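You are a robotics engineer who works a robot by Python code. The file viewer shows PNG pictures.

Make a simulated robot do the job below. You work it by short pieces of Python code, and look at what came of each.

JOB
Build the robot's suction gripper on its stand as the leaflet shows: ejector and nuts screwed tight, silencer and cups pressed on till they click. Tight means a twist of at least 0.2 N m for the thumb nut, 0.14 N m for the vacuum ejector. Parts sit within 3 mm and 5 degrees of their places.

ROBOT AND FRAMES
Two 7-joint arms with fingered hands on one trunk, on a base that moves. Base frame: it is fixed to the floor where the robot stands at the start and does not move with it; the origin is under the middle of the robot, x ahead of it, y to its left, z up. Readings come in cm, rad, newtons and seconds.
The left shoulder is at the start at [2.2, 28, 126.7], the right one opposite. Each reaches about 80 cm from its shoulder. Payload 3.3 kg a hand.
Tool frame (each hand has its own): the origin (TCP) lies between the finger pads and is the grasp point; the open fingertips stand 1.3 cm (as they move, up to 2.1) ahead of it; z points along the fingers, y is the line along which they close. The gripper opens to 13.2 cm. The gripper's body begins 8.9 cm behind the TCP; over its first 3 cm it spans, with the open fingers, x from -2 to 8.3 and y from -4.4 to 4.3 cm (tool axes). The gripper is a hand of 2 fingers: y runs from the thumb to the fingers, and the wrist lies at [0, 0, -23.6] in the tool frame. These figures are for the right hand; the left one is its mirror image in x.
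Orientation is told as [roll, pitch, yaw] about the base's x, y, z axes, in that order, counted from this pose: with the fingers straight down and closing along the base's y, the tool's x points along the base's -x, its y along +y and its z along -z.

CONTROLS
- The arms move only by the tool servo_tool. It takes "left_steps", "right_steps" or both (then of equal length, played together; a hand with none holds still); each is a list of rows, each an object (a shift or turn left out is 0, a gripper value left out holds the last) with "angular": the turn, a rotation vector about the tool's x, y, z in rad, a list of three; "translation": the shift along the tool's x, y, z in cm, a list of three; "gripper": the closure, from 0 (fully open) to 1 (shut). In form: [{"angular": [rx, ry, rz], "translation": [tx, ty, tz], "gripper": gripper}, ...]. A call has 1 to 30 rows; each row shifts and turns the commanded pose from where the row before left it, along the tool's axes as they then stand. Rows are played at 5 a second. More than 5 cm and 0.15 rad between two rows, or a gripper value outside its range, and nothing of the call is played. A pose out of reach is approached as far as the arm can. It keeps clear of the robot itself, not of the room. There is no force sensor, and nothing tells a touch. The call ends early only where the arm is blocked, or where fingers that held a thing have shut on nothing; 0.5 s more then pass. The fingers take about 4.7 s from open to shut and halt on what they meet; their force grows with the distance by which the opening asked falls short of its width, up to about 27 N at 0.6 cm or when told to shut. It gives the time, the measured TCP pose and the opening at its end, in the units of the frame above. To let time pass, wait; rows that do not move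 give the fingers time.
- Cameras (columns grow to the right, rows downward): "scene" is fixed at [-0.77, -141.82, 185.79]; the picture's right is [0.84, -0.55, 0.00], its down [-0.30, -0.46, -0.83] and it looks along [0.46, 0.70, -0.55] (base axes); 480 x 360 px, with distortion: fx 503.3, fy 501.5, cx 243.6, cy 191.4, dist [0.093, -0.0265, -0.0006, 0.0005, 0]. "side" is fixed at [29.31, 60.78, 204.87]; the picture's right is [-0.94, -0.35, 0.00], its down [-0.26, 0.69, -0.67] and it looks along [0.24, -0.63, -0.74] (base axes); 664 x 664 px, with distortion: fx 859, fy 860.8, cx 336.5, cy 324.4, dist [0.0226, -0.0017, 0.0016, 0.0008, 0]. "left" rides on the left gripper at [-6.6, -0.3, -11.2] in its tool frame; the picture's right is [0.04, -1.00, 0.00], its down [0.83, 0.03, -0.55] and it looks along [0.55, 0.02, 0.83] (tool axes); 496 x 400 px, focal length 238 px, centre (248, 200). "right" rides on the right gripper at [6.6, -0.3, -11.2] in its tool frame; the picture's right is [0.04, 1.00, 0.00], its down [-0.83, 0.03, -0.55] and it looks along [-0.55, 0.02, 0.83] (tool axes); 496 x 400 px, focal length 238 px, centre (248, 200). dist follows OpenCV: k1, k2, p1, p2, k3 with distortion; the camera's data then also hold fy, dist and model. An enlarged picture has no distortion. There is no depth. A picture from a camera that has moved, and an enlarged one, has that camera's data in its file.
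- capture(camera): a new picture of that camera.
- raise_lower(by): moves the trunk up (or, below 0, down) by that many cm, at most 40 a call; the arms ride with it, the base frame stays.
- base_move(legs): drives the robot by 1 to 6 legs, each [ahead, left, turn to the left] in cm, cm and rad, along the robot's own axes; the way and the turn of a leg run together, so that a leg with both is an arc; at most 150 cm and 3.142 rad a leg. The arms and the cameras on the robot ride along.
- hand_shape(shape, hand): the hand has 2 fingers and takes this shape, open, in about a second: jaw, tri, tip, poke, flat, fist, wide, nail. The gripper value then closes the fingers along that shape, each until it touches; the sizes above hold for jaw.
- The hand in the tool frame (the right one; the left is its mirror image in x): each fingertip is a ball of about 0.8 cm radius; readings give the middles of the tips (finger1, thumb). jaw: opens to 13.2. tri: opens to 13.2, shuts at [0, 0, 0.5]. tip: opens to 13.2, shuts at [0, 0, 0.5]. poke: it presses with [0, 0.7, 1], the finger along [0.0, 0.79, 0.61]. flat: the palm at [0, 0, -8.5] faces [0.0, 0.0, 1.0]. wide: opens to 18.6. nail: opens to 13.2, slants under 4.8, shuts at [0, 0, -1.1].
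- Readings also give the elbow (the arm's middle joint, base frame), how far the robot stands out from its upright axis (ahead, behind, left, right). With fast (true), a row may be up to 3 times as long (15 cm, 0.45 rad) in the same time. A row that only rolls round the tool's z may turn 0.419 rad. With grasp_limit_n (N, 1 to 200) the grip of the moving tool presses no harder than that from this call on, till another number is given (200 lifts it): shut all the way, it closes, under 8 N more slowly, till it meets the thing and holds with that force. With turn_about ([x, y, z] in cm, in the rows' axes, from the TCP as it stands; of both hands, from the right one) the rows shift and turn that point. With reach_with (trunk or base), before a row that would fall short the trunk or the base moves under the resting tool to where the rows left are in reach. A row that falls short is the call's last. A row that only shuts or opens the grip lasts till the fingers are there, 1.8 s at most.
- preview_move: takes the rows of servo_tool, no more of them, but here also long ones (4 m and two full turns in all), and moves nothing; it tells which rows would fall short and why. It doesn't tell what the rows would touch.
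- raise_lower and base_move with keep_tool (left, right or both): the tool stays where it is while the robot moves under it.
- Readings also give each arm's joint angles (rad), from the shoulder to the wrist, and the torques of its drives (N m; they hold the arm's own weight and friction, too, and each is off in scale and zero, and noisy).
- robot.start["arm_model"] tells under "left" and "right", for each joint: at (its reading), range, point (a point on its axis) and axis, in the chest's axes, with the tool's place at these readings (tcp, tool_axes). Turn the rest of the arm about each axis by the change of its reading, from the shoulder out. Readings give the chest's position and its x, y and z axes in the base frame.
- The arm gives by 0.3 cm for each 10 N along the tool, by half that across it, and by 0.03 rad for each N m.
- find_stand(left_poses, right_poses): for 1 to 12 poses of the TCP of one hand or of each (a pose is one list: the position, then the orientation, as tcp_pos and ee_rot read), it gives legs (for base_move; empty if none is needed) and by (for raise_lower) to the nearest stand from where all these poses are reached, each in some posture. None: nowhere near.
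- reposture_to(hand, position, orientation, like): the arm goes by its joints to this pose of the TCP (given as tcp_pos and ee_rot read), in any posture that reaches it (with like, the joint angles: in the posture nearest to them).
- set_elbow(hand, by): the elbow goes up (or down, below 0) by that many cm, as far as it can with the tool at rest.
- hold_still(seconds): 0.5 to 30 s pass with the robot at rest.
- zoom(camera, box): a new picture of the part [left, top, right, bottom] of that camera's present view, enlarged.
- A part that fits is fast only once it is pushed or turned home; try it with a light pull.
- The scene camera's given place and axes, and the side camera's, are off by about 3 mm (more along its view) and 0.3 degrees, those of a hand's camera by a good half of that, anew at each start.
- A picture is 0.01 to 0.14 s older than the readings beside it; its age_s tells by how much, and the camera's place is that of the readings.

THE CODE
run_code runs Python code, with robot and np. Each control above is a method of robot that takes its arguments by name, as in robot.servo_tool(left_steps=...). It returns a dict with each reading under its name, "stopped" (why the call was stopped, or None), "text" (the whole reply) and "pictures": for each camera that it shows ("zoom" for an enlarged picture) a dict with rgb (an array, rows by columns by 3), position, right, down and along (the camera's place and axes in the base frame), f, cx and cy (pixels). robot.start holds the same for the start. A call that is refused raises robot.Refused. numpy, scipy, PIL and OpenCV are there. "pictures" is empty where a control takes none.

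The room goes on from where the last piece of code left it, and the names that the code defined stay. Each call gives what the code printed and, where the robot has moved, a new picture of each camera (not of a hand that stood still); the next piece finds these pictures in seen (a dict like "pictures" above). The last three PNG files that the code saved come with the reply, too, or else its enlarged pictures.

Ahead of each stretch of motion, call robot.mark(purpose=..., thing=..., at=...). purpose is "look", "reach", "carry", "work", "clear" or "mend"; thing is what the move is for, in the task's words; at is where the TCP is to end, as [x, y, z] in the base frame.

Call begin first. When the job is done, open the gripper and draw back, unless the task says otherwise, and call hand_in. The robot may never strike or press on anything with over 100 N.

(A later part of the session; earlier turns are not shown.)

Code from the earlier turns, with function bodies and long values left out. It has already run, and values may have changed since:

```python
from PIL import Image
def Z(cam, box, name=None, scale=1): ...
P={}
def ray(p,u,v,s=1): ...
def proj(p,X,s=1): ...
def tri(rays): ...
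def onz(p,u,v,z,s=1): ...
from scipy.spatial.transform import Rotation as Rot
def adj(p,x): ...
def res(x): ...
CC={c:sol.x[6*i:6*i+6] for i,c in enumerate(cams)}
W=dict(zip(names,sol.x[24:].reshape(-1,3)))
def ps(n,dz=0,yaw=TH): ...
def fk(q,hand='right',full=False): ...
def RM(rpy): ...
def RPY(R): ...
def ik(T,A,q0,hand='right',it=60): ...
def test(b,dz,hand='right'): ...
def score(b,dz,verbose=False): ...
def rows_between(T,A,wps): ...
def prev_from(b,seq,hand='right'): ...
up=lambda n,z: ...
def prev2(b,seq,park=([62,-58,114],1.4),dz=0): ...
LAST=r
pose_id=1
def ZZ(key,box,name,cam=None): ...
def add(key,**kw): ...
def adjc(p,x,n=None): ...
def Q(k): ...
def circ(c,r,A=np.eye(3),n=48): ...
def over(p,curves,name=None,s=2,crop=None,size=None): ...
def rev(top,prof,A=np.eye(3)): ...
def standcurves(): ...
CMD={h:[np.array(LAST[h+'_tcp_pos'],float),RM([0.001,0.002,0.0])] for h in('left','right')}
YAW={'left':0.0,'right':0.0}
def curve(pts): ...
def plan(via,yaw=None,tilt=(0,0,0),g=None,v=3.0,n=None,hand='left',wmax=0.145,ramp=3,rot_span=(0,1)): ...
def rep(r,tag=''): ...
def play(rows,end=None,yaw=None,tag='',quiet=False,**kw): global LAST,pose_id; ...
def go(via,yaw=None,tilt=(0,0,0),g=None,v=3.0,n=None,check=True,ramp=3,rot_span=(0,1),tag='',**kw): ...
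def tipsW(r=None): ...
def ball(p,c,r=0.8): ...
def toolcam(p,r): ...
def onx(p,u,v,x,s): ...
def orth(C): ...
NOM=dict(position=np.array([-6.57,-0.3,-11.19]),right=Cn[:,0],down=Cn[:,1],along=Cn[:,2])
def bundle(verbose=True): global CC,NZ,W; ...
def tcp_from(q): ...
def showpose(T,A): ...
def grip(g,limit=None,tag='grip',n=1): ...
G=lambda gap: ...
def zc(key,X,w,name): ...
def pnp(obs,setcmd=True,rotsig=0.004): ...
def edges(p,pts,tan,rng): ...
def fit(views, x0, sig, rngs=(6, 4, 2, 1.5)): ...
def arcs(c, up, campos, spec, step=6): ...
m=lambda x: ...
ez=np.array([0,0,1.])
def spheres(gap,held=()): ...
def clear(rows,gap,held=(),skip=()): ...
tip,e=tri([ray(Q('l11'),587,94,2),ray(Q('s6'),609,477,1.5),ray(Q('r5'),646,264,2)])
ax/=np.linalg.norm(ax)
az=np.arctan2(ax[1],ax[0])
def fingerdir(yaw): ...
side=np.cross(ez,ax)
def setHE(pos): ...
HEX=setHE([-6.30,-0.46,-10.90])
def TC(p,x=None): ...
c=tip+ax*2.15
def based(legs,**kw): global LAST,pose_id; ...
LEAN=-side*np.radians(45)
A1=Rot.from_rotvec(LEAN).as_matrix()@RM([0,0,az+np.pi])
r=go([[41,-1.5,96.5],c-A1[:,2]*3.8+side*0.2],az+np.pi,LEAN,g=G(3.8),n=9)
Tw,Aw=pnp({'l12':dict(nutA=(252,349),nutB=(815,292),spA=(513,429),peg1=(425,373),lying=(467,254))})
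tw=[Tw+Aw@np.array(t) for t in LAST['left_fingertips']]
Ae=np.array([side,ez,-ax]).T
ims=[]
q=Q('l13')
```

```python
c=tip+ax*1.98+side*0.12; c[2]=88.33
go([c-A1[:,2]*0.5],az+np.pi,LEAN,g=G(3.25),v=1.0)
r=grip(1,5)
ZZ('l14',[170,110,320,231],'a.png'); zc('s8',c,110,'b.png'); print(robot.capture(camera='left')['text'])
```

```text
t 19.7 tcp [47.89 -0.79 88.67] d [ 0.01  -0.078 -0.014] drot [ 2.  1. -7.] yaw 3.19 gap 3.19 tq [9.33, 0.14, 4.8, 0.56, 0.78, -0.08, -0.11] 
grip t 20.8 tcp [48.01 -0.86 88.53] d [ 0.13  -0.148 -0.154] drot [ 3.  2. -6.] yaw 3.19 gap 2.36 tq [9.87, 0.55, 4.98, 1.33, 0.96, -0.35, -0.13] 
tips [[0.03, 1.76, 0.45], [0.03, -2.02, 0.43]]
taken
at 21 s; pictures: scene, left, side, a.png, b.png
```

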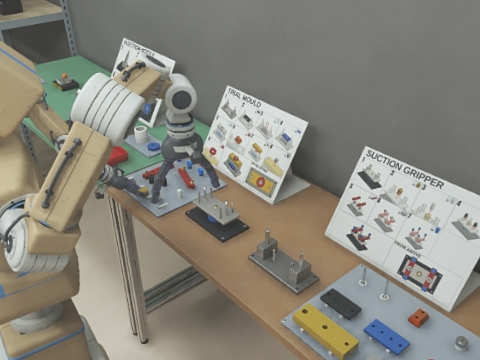

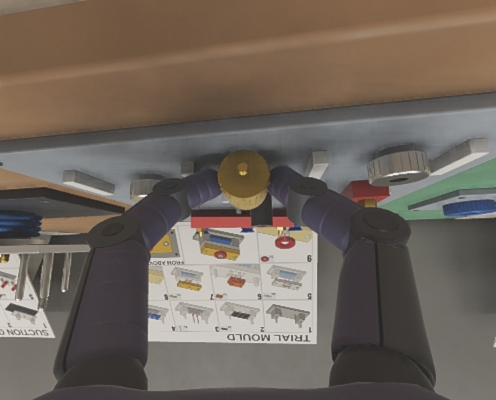

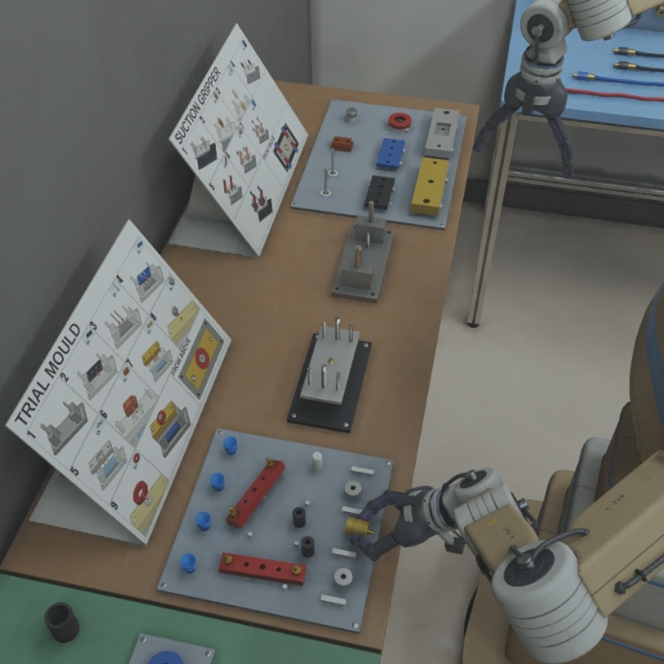

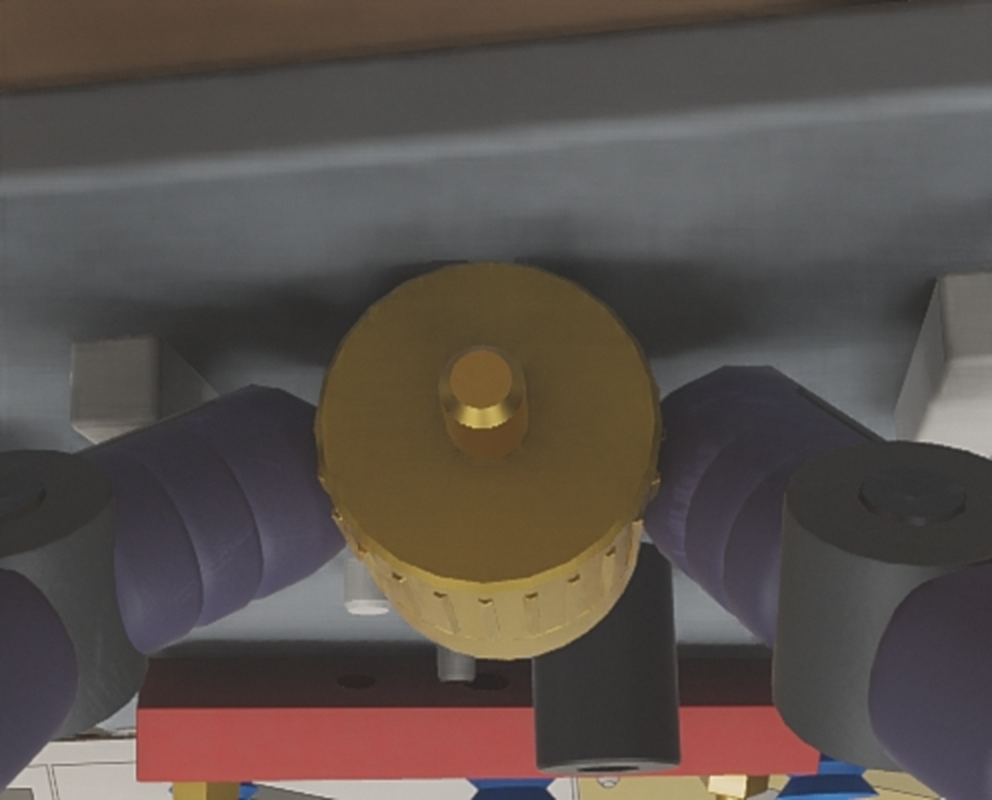

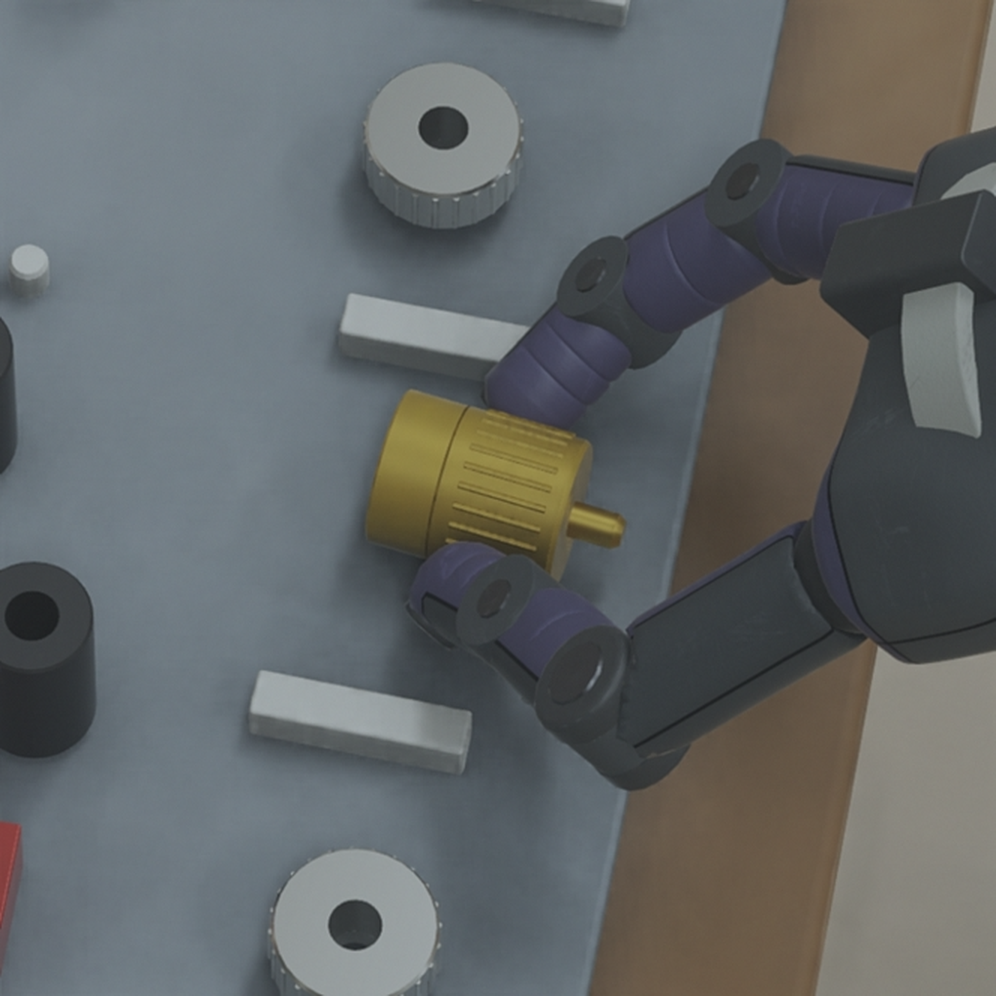

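```python
def fitej(key,x0,up0,show='a.png'):
    q=TC(P[key]); U=lambda x:Rot.from_rotvec(x[3:6]).apply(up0)
    m=lambda x:arcs(x[:3],U(x),q['position'],[(0.3,-0.15,[(-70,70)]),(0.2,0,[(-60,60)]),(1.3,-0.967,[(120,240),(-60,60)]),(1.3,-4.05,[(-50,50)])])
    x=fit([(q,m)],np.r_[x0,0,0,0],[.3,.3,.3,.1,.1,.1],rngs=(10,6,4,2,1.5))
    if show: over(q,[m(x)[0],x[:3]]+[ball(q,np.array(t)) for t in LAST['left_fingertips']],show)
    mid=np.mean(LAST['left_fingertips'],0); mid[0]=0; d=mid-x[:3]; u=U(x)
    print('tip',x[:3],'up',u,'pinch below tip %.2f'%(-d@u),'axis offset from pinch',-(d-u*(d@u))); return x[:3],u
T,A=CMD['left']; e1,u1=fitej('l14',A.T@(tip-T),A.T@-ax,'a.png')
r=go([T+[0,0,1.6]],az+np.pi,LEAN,v=0.8,ramp=1); print(r['left_fingertips'])
ZZ('l15',[170,110,320,231],None); e2,u2=fitej('l15',e1,u1,'b.png')
```

```text
fit [-1.507 -0.031 -0.949  0.002  0.003 -0.002] sd [0.007 0.003 0.013 0.071 0.001 0.071] n 103 med px 0.24
tip [-1.507 -0.031 -0.949] up [-0.709  0.002 -0.705] pinch below tip 2.05 axis offset from pinch [-0.055  0.094  0.055]
 t 21.6 tcp [47.97 -0.87 90.24] d [ 0.09  -0.158 -0.044] drot [ 3.  2. -6.] yaw 3.19 gap 2.29 tq [10.09, 0.14, 5.19, 0.97, 0.85, -0.39, -0.12] 
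[[0.04, 1.83, 0.46], [-0.04, -1.95, 0.37]]
fit [-1.522  0.009 -0.982  0.008 -0.009 -0.009] sd [0.006 0.002 0.012 0.071 0.001 0.071] n 104 med px 0.21
tip [-1.522  0.009 -0.982] up [-0.702  0.014 -0.712] pinch below tip 2.06 axis offset from pinch [-0.073  0.039  0.072]
at 22 s; pictures: scene, left, side, a.png, b.png
```

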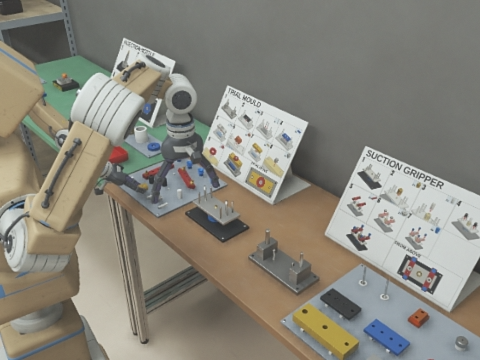

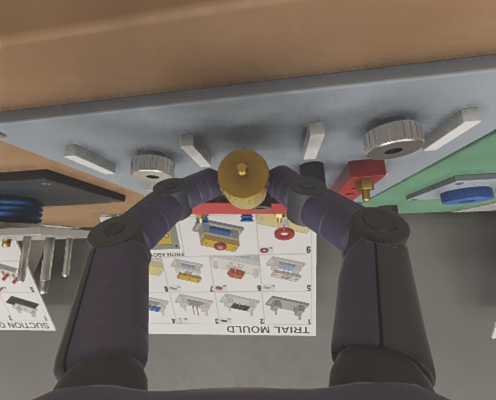

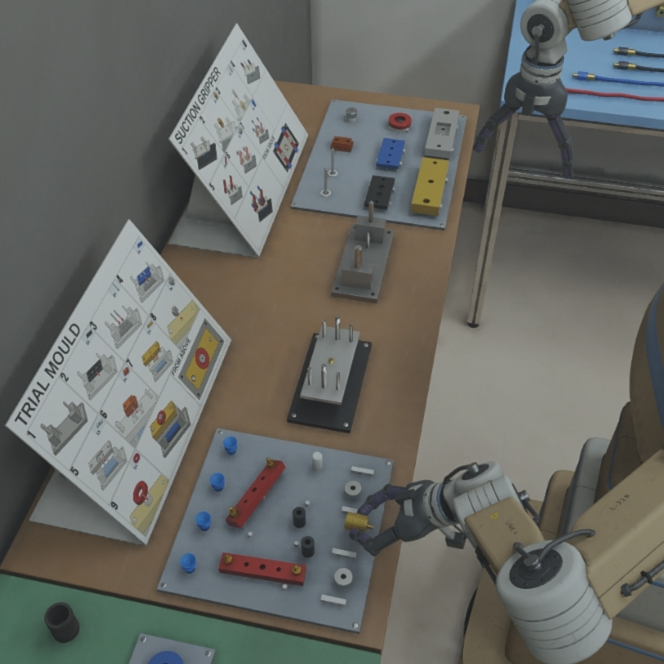

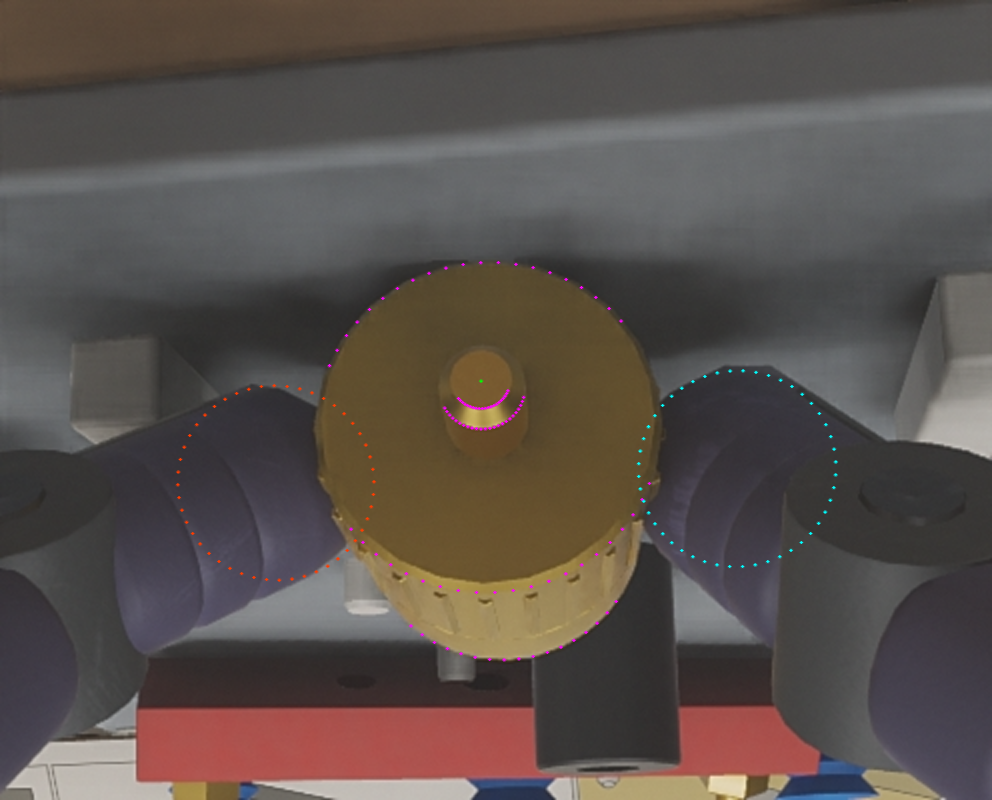

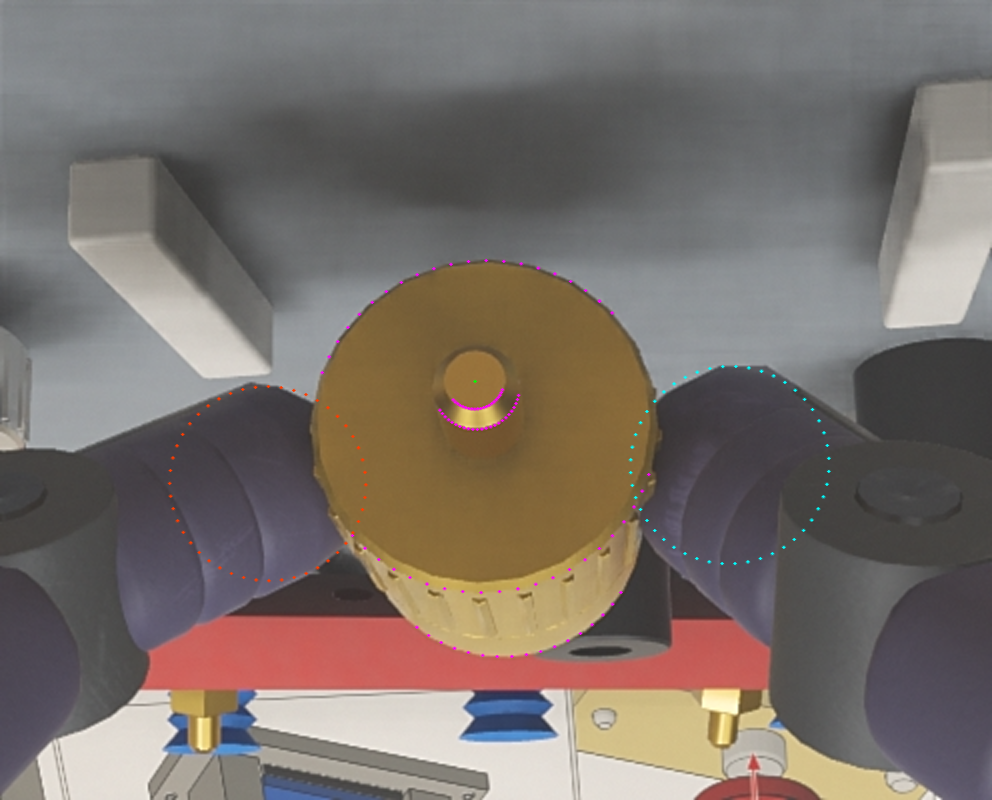

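```python
class Seq:
    def __init__(s): s.save=([CMD['left'][0].copy(),CMD['left'][1].copy()],YAW['left']); s.rows=[]; s.cur=s.save
    def _in(s): CMD['left'],YAW['left']=list(s.cur[0]),s.cur[1]
    def _out(s): CMD['left'],YAW['left']=list(s.save[0]),s.save[1]
    def go(s,via,yaw=None,tilt=(0,0,0),**kw):
        s._in()
        try: rows,end,y=plan(via,yaw,tilt,**kw)
        finally: s._out()
        s.rows+=rows; s.cur=(end,y); return s
    def roll(s,yaw,w=0.4,g=None):
        d=s.cur[1]-yaw; n=int(np.ceil(abs(d)/w))+1; k=np.ones(n); k[0]=k[-1]=0.5; k*=d/k.sum()
        s.rows+=[dict(angular=[0,0,float(a)],**({} if g is None else {'gripper':float(g)})) for a in k]
        s.cur=((s.cur[0][0],s.cur[0][1]@Rot.from_rotvec([0,0,d]).as_matrix()),yaw); return s
    def grip(s,g,n=1): s.rows+=[{'gripper':float(g)}]*n; return s
    @property
    def T(s): return s.cur[0][0]
    def run(s,tag='',check=True,**kw):
        if check:
            pv=robot.preview_move(left_steps=s.rows[:30])
            if pv.get('left hand would fall short'): raise RuntimeError(pv['text'])
        return play(s.rows,s.cur[0],s.cur[1],tag,**kw)
TRAY=87.01
A2=Rot.from_rotvec(LEAN).as_matrix()@RM([0,0,az]); print('up after roll',A2@u2)
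spot=np.array([49.7,0.0,TRAY]); Tset=spot-A2@(e2-u2*4.05); print(Tset)
s=Seq().go([Tset+[0,0,1.6]],az+np.pi-0.45,LEAN,v=0.8,ramp=2).roll(az+0.3,0.3).go([Tset+[0,0,0.4]],az,LEAN,v=0.6,ramp=2)
clear(s.rows,2.2); r=s.run(); print(r['left_fingertips'])
ZZ('l16',[170,110,320,231],None); e3,u3=fitej('l16',e2,u2,'a.png'); ZZ('l17',[60,30,440,336],'b.png'); zc('s9',spot+[0,0,2],110,'c.png');
```

```text
up after roll [-0.007  0.014  1.   ]
[49.289  0.031 89.289]
16 rows; clearance [('nutB', (2.41, 15)), ('nutA', (3.37, 15)), ('spB', (3.61, 4)), ('spA', (5.1, 8))]
 t 25.4 tcp [49.32 -0.13 89.62] d [ 0.031 -0.161 -0.069] drot [ 2. -5. -6.] yaw 0.04 gap 2.3 tq [10.65, -0.29, 5.42, 0.73, 0.98, -0.34, -0.09] 
[[0.04, 1.83, 0.46], [-0.04, -1.95, 0.37]]
fit [-1.521  0.022 -0.936  0.001  0.016 -0.001] sd [0.006 0.002 0.012 0.071 0.002 0.071] n 104 med px 0.23
tip [-1.521  0.022 -0.936] up [-0.713  0.015 -0.701] pinch below tip 2.03 axis offset from pinch [-0.071  0.051  0.073]
at 25 s; pictures: scene, left, side, a.png, b.png, c.png
```

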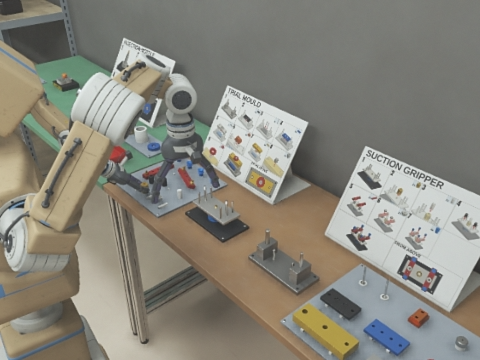

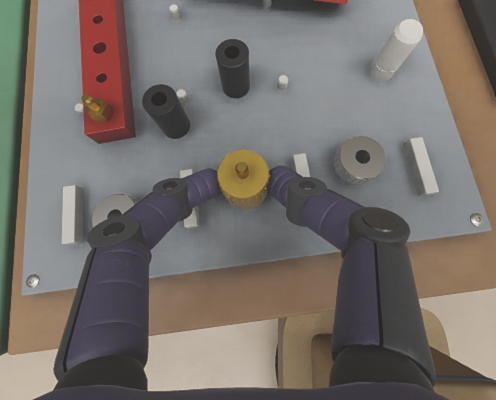

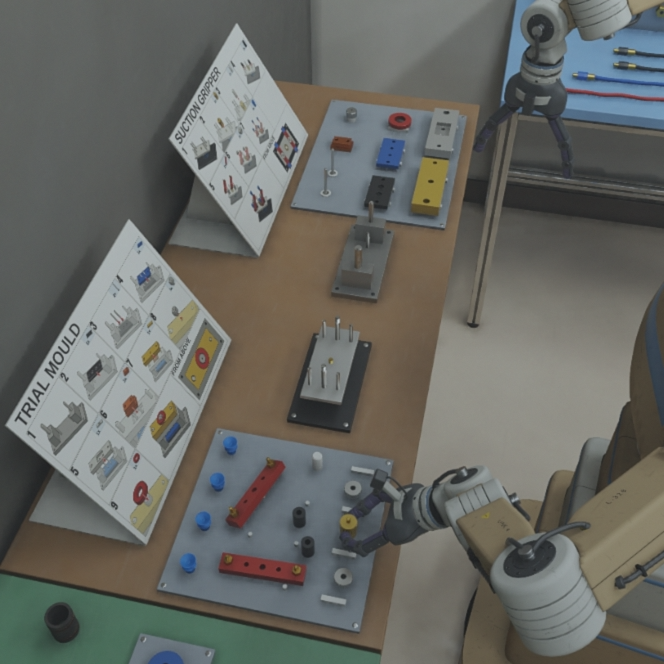

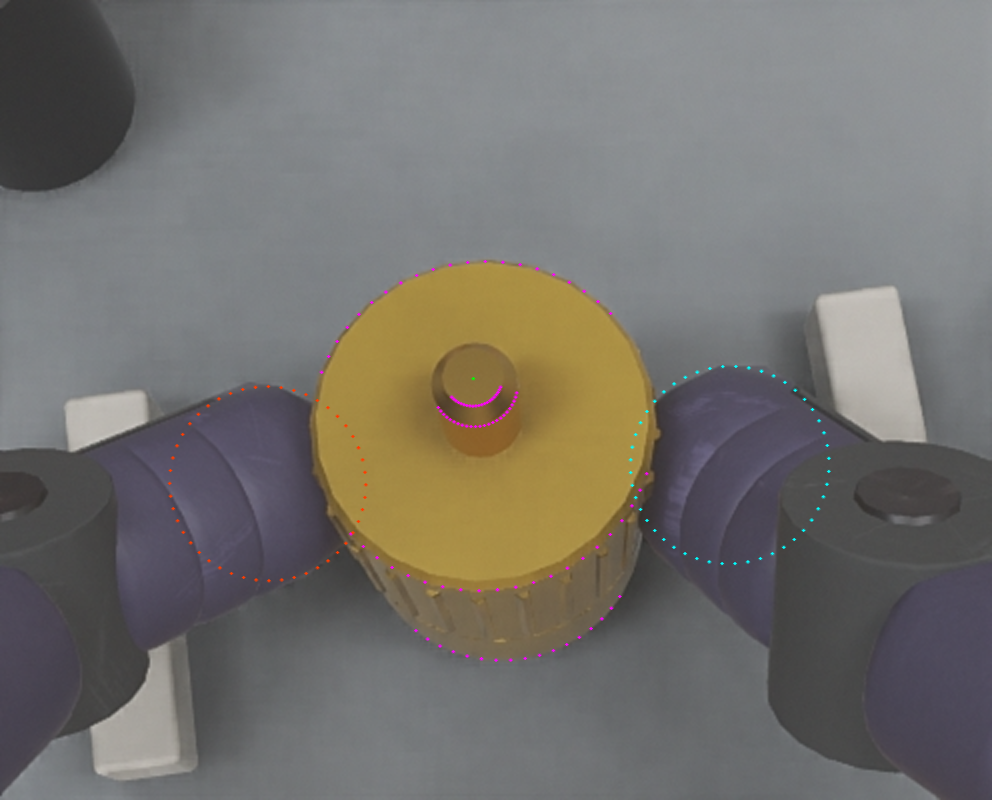

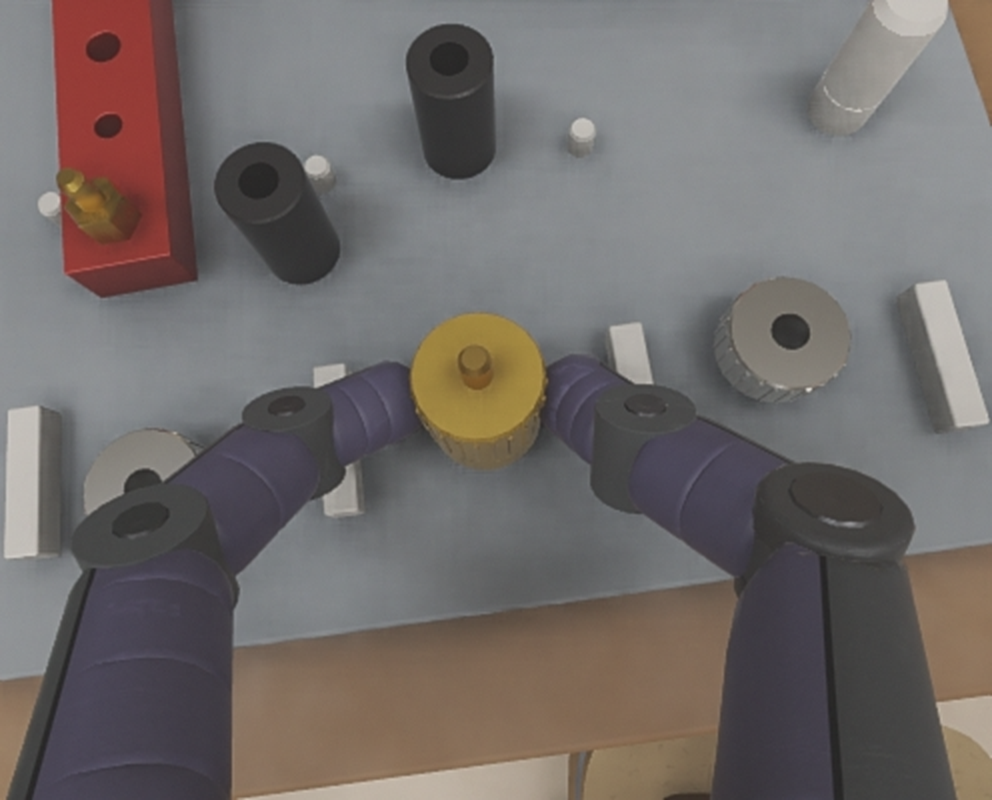

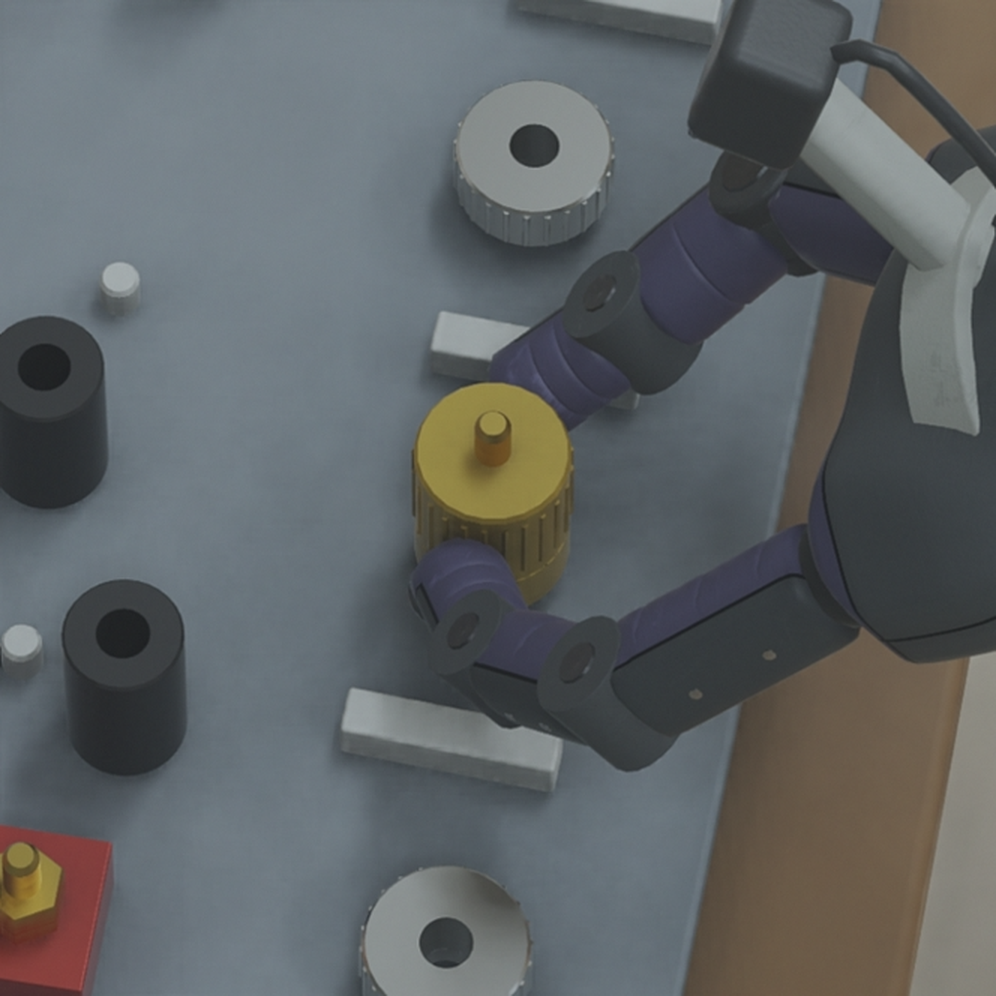

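```python
Tw,Aw=pnp({'l17':dict(nutA=(790,330),spA=(449,58),spB=(258,180),peg1=(582,130),Ac=(103,46),An=(108,125),peg2=(317,168))})
tipw=Tw+Aw@e3; print('tip',tipw,tri([ray(Q('l17'),474,358,2),ray(Q('s9'),493,424,1.5)]),'up',Aw@u3)
dz=91.05-tipw[2]; print(dz); assert -0.7<dz<0
botw=Tw+Aw@(e3-u3*4.05); EP=np.array([botw[0],botw[1],91.05])
s=Seq().go([Tw+[0,0,dz]],az,LEAN,v=0.25,ramp=1).grip(G(3.8)).go([EP+[0,0,-1.55]],az,v=0.5,ramp=1)
r=s.run(); print(r['left_fingertips'])
ZZ('l18',[170,110,320,231],None); T,A=CMD['left']; e4,u4=fitej('l18',A.T@(EP-T),A.T@ez,'a.png'); ZZ('l19',[60,0,440,306],'b.png');
```

```text
pnp res [-0.1  0.6 -0.1  0.2  0.7 -0.3  0.4 -0.4  0.3  0.9 -0.3  0.4 -0.9 -2. ] nz [ 0.138 -0.232 -0.028] [-1.72  -0.062 -0.354]
seen tcp [49.437 -0.14  89.791] minus cmd [ 0.148 -0.171  0.102] minus read [ 0.117 -0.01   0.171] rot-cmd mrad [-0.5 -5.1 -7.5]
tip [49.841 -0.102 91.531] (array([49.839, -0.103, 91.581]), [np.float64(0.0014734583149118856), np.float64(0.0014734583148882261)]) up [0.003 0.016 1.   ]
-0.4806406375786594
 t 28.9 tcp [49.77 -0.19 89.16] d [-0.058 -0.022 -0.34 ] drot [-1.  1. -2.] yaw 0.04 gap 3.77 tq [14.85, -0.31, 4.55, -1.87, 0.1, -0.15, -0.12] 
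[[0.05, 2.71, 0.49], [0.0, -2.69, 0.59]]
fit [ 0.155 -0.015 -1.548 -0.014 -0.036  0.   ] sd [0.01  0.004 0.014 0.003 0.002 0.1  ] n 90 med px 0.56
tip [ 0.155 -0.015 -1.548] up [ 0.036 -0.014 -0.999] pinch below tip 2.09 axis offset from pinch [0.08  0.004 0.003]
at 29 s; pictures: scene, left, side, a.png, b.png
```

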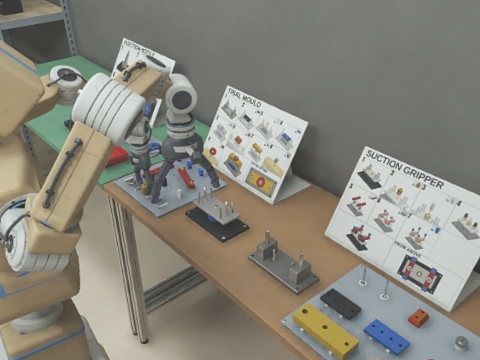

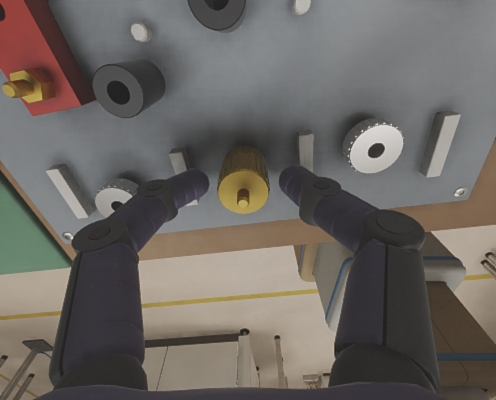

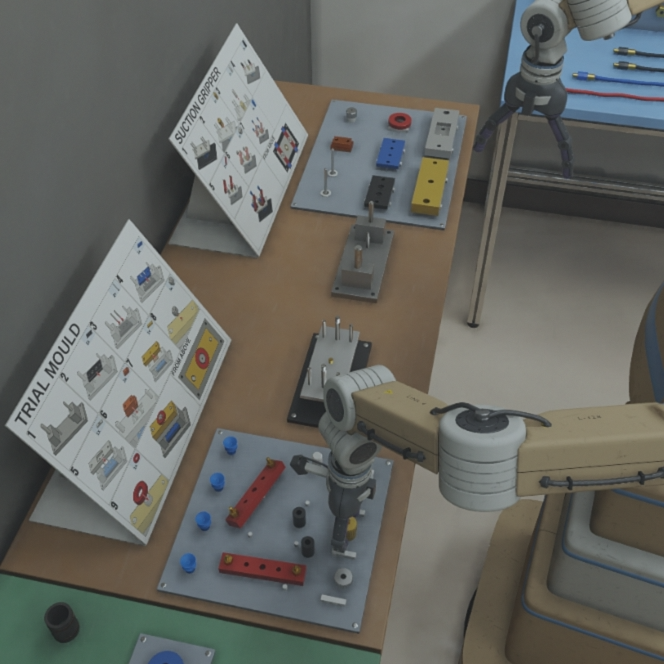

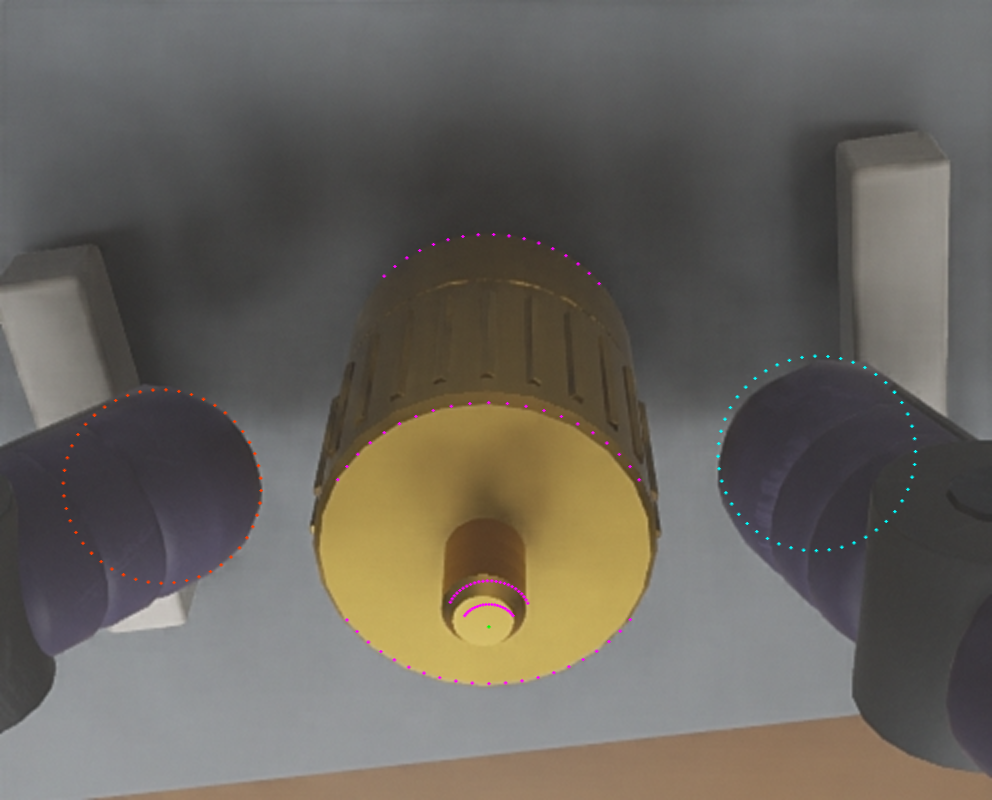

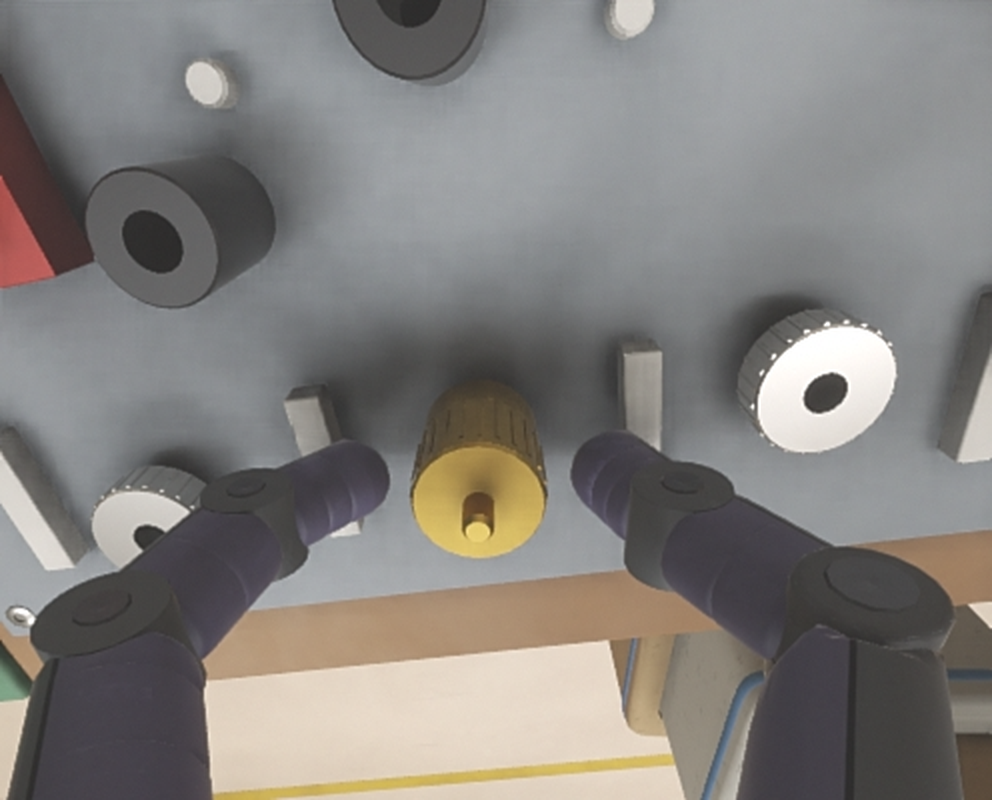

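```python
Tw,Aw=pnp({'l19':dict(nutA=(825,393),spB=(152,241),peg2=(205,83),tsNL=(18,616))})
EP=onz(Q('l18'),483,621,91.06,2); e4=Aw.T@(EP-Tw); print(EP,e4)
s=Seq()
if np.hypot(*e4[:2])>0.07 or abs(e4[2]+1.55)>0.2: s.go([EP+[0,0,-1.55]],az,v=0.3,ramp=1)
r=s.grip(1).run(grasp_limit_n=5,check=False)
r=go([CMD['left'][0]+[0,0,4.0]],az,v=0.8,ramp=1); print(r['left_fingertips'])
def fitej(key,x0,up0,show='a.png'):
    q=TC(P[key]); U=lambda x:Rot.from_rotvec(x[3:6]).apply(up0)
    m=lambda x:arcs(x[:3],U(x),q['position'],[(0.3,-0.15,[(-90,90)]),(0.2,0,[(-90,90)]),(1.25,-0.9,[(120,240),(-60,60)]),(1.3,-4.05,[(-50,50)])])
    x=fit([(q,m)],np.r_[x0,0,0,0],[.3,.3,.1,.1,.1,.1],rngs=(8,6,4,2,1.5))
    if show: over(q,[m(x)[0],x[:3]]+[ball(q,np.array(t)) for t in LAST['left_fingertips']],show)
    u=U(x); print('tip',x[:3],'up',u,'bottom',x[:3]-u*4.05); return x[:3],u
ZZ('l20',[170,110,320,231],None); e5,u5=fitej('l20',np.array([0,0,-1.55]),np.array([0,0,-1.]),'a.png')
```

```text
pnp res [-0.6  0.5  0.1 -0.2 -0.  -0.7  0.9  1. ] nz [-0.06  -0.185 -0.072] [-0.16   0.808  2.163]
seen tcp [49.839 -0.227 89.359] minus cmd [ 0.011 -0.059 -0.141] minus read [ 0.069 -0.037  0.199] rot-cmd mrad [-1.4  1.6  1.6]
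[49.844 -0.207 91.06 ] [-0.003  0.017 -1.701]
 t 30.1 tcp [49.77 -0.05 89.13] d [-0.069  0.177 -0.229] drot [ 0. -1. -3.] yaw 0.04 gap 2.27 tq [15.1, -0.75, 4.78, -1.66, 0.08, -0.11, -0.1] 
 t 31.6 tcp [49.89 -0.05 93.38] d [0.051 0.177 0.021] drot [-1.  1. -2.] yaw 0.04 gap 2.27 tq [14.69, -1.64, 4.61, -2.08, -0.03, 0.0, -0.17] 
[[-0.03, 1.88, 0.42], [0.03, -1.96, 0.45]]
fit [-0.022  0.038 -1.709  0.004  0.005 -0.   ] sd [0.007 0.002 0.011 0.002 0.001 0.1  ] n 121 med px 0.31
tip [-0.022  0.038 -1.709] up [-0.005  0.004 -1.   ] bottom [-0.002  0.02   2.341]
at 32 s; pictures: scene, left, side, a.png
```

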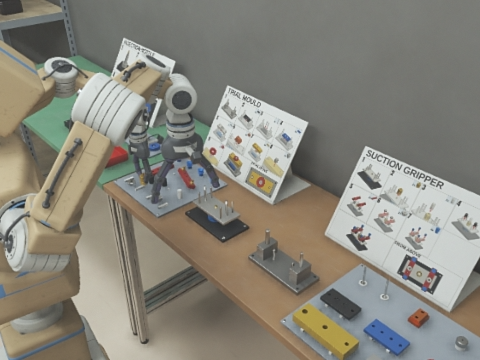

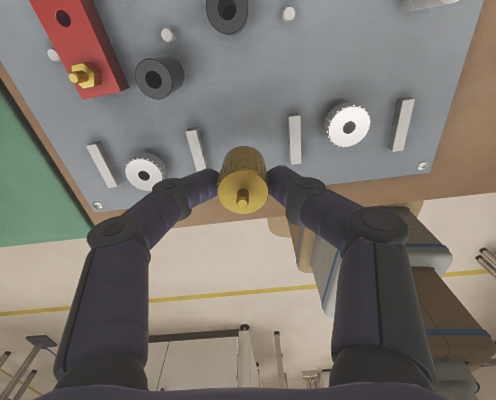

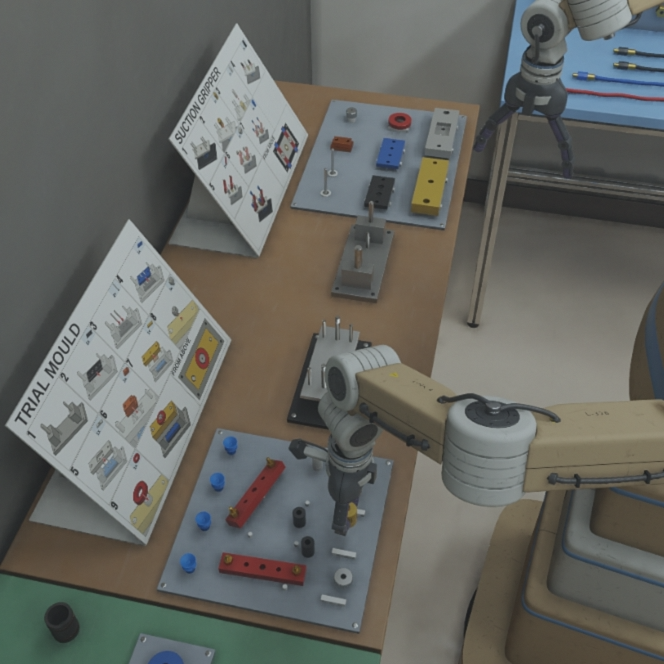

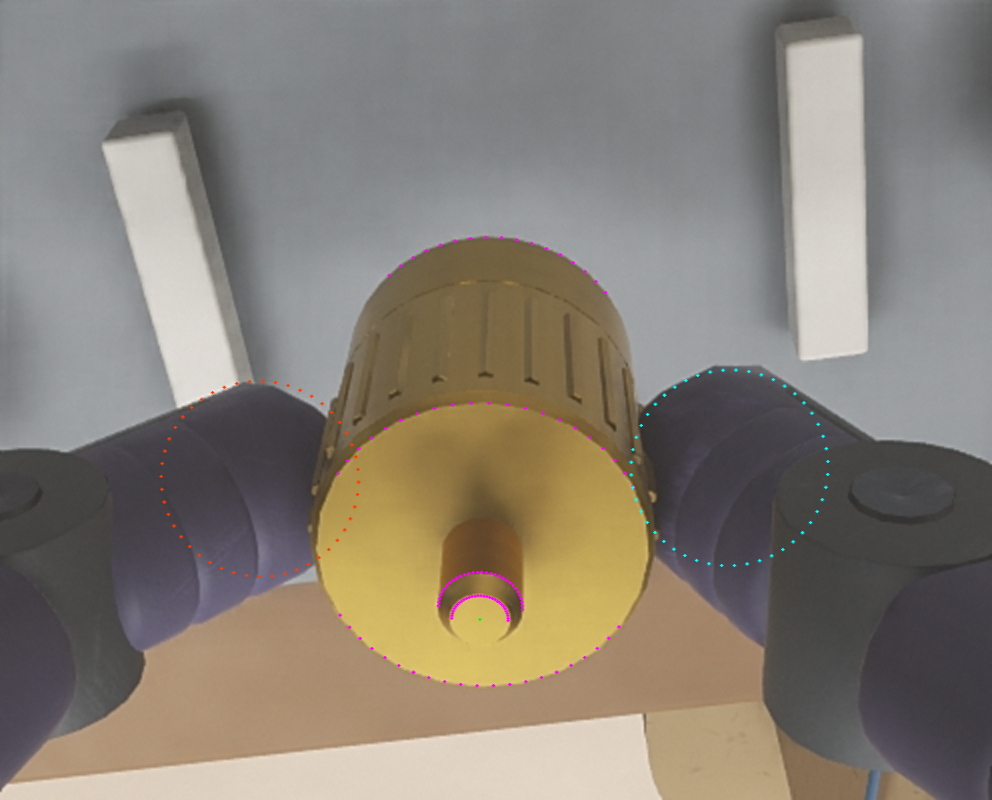

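```python
b=W['brass']; robot.mark(purpose="carry",thing="vacuum ejector",at=[float(b[0]),float(b[1]),94.8])
go([CMD['left'][0]+[0,-1,4]],az+0.7,v=1.2,ramp=2)
based([[20,0,0]])
via=[[68,-10,103],[b[0]+0.5,b[1]+1,104],[b[0],b[1],100],[b[0],b[1],95.9]]
s=Seq().go(via,4.2,v=2.0,rot_span=(0,0.95))
if clear(s.rows,2.2,[[0,0,1.7,1.5]])>0.3:
    r=s.run(); print(r['left_joint angles'],r.get("left joints allow a turn about the tool's z of"))
    ZZ('l21',[170,110,320,231],None); e5,u5=fitej('l21',e5,u5,None)
    ZZ('l22',[70,20,430,310],'a.png'); zc('c6',b+[0,0,2],80,'b.png'); zc('r7',b+[0,0,2],82,'c.png')
```

```text
t 32.9 tcp [49.78 -1.02 97.26] d [-0.059  0.207 -0.099] drot [ 1. -3.  2.] yaw 0.74 gap 2.27 tq [15.11, -1.17, 5.01, -2.31, -0.01, -0.08, -0.18] 
base [24.31, -34.33, 0.001] [69.68, -0.97, 97.48] None
26 rows; clearance [('pinRf', (2.41, 25)), ('pinLn', (2.82, 25)), ('studR', (2.83, 23)), ('studL', (2.88, 23))]
 t 41.4 tcp [ 63.02 -26.93  95.85] d [ 0.23   0.124 -0.05 ] drot [-6. -0.  0.] yaw 4.20 gap 2.27 tq [14.23, 0.8, 5.06, -2.29, 0.07, 0.01, -0.16] 
[1.785, 0.026, -1.895, 1.503, -1.258, 0.222, 2.532] [5.934, -0.524]
fit [-0.019  0.043 -1.705  0.001 -0.002 -0.   ] sd [0.007 0.002 0.011 0.002 0.001 0.1  ] n 116 med px 0.26
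tip [-0.019  0.043 -1.705] up [-0.003  0.006 -1.   ] bottom [-0.006  0.02   2.345]
at 41 s; pictures: scene, right, left, side, a.png, b.png, c.png
```

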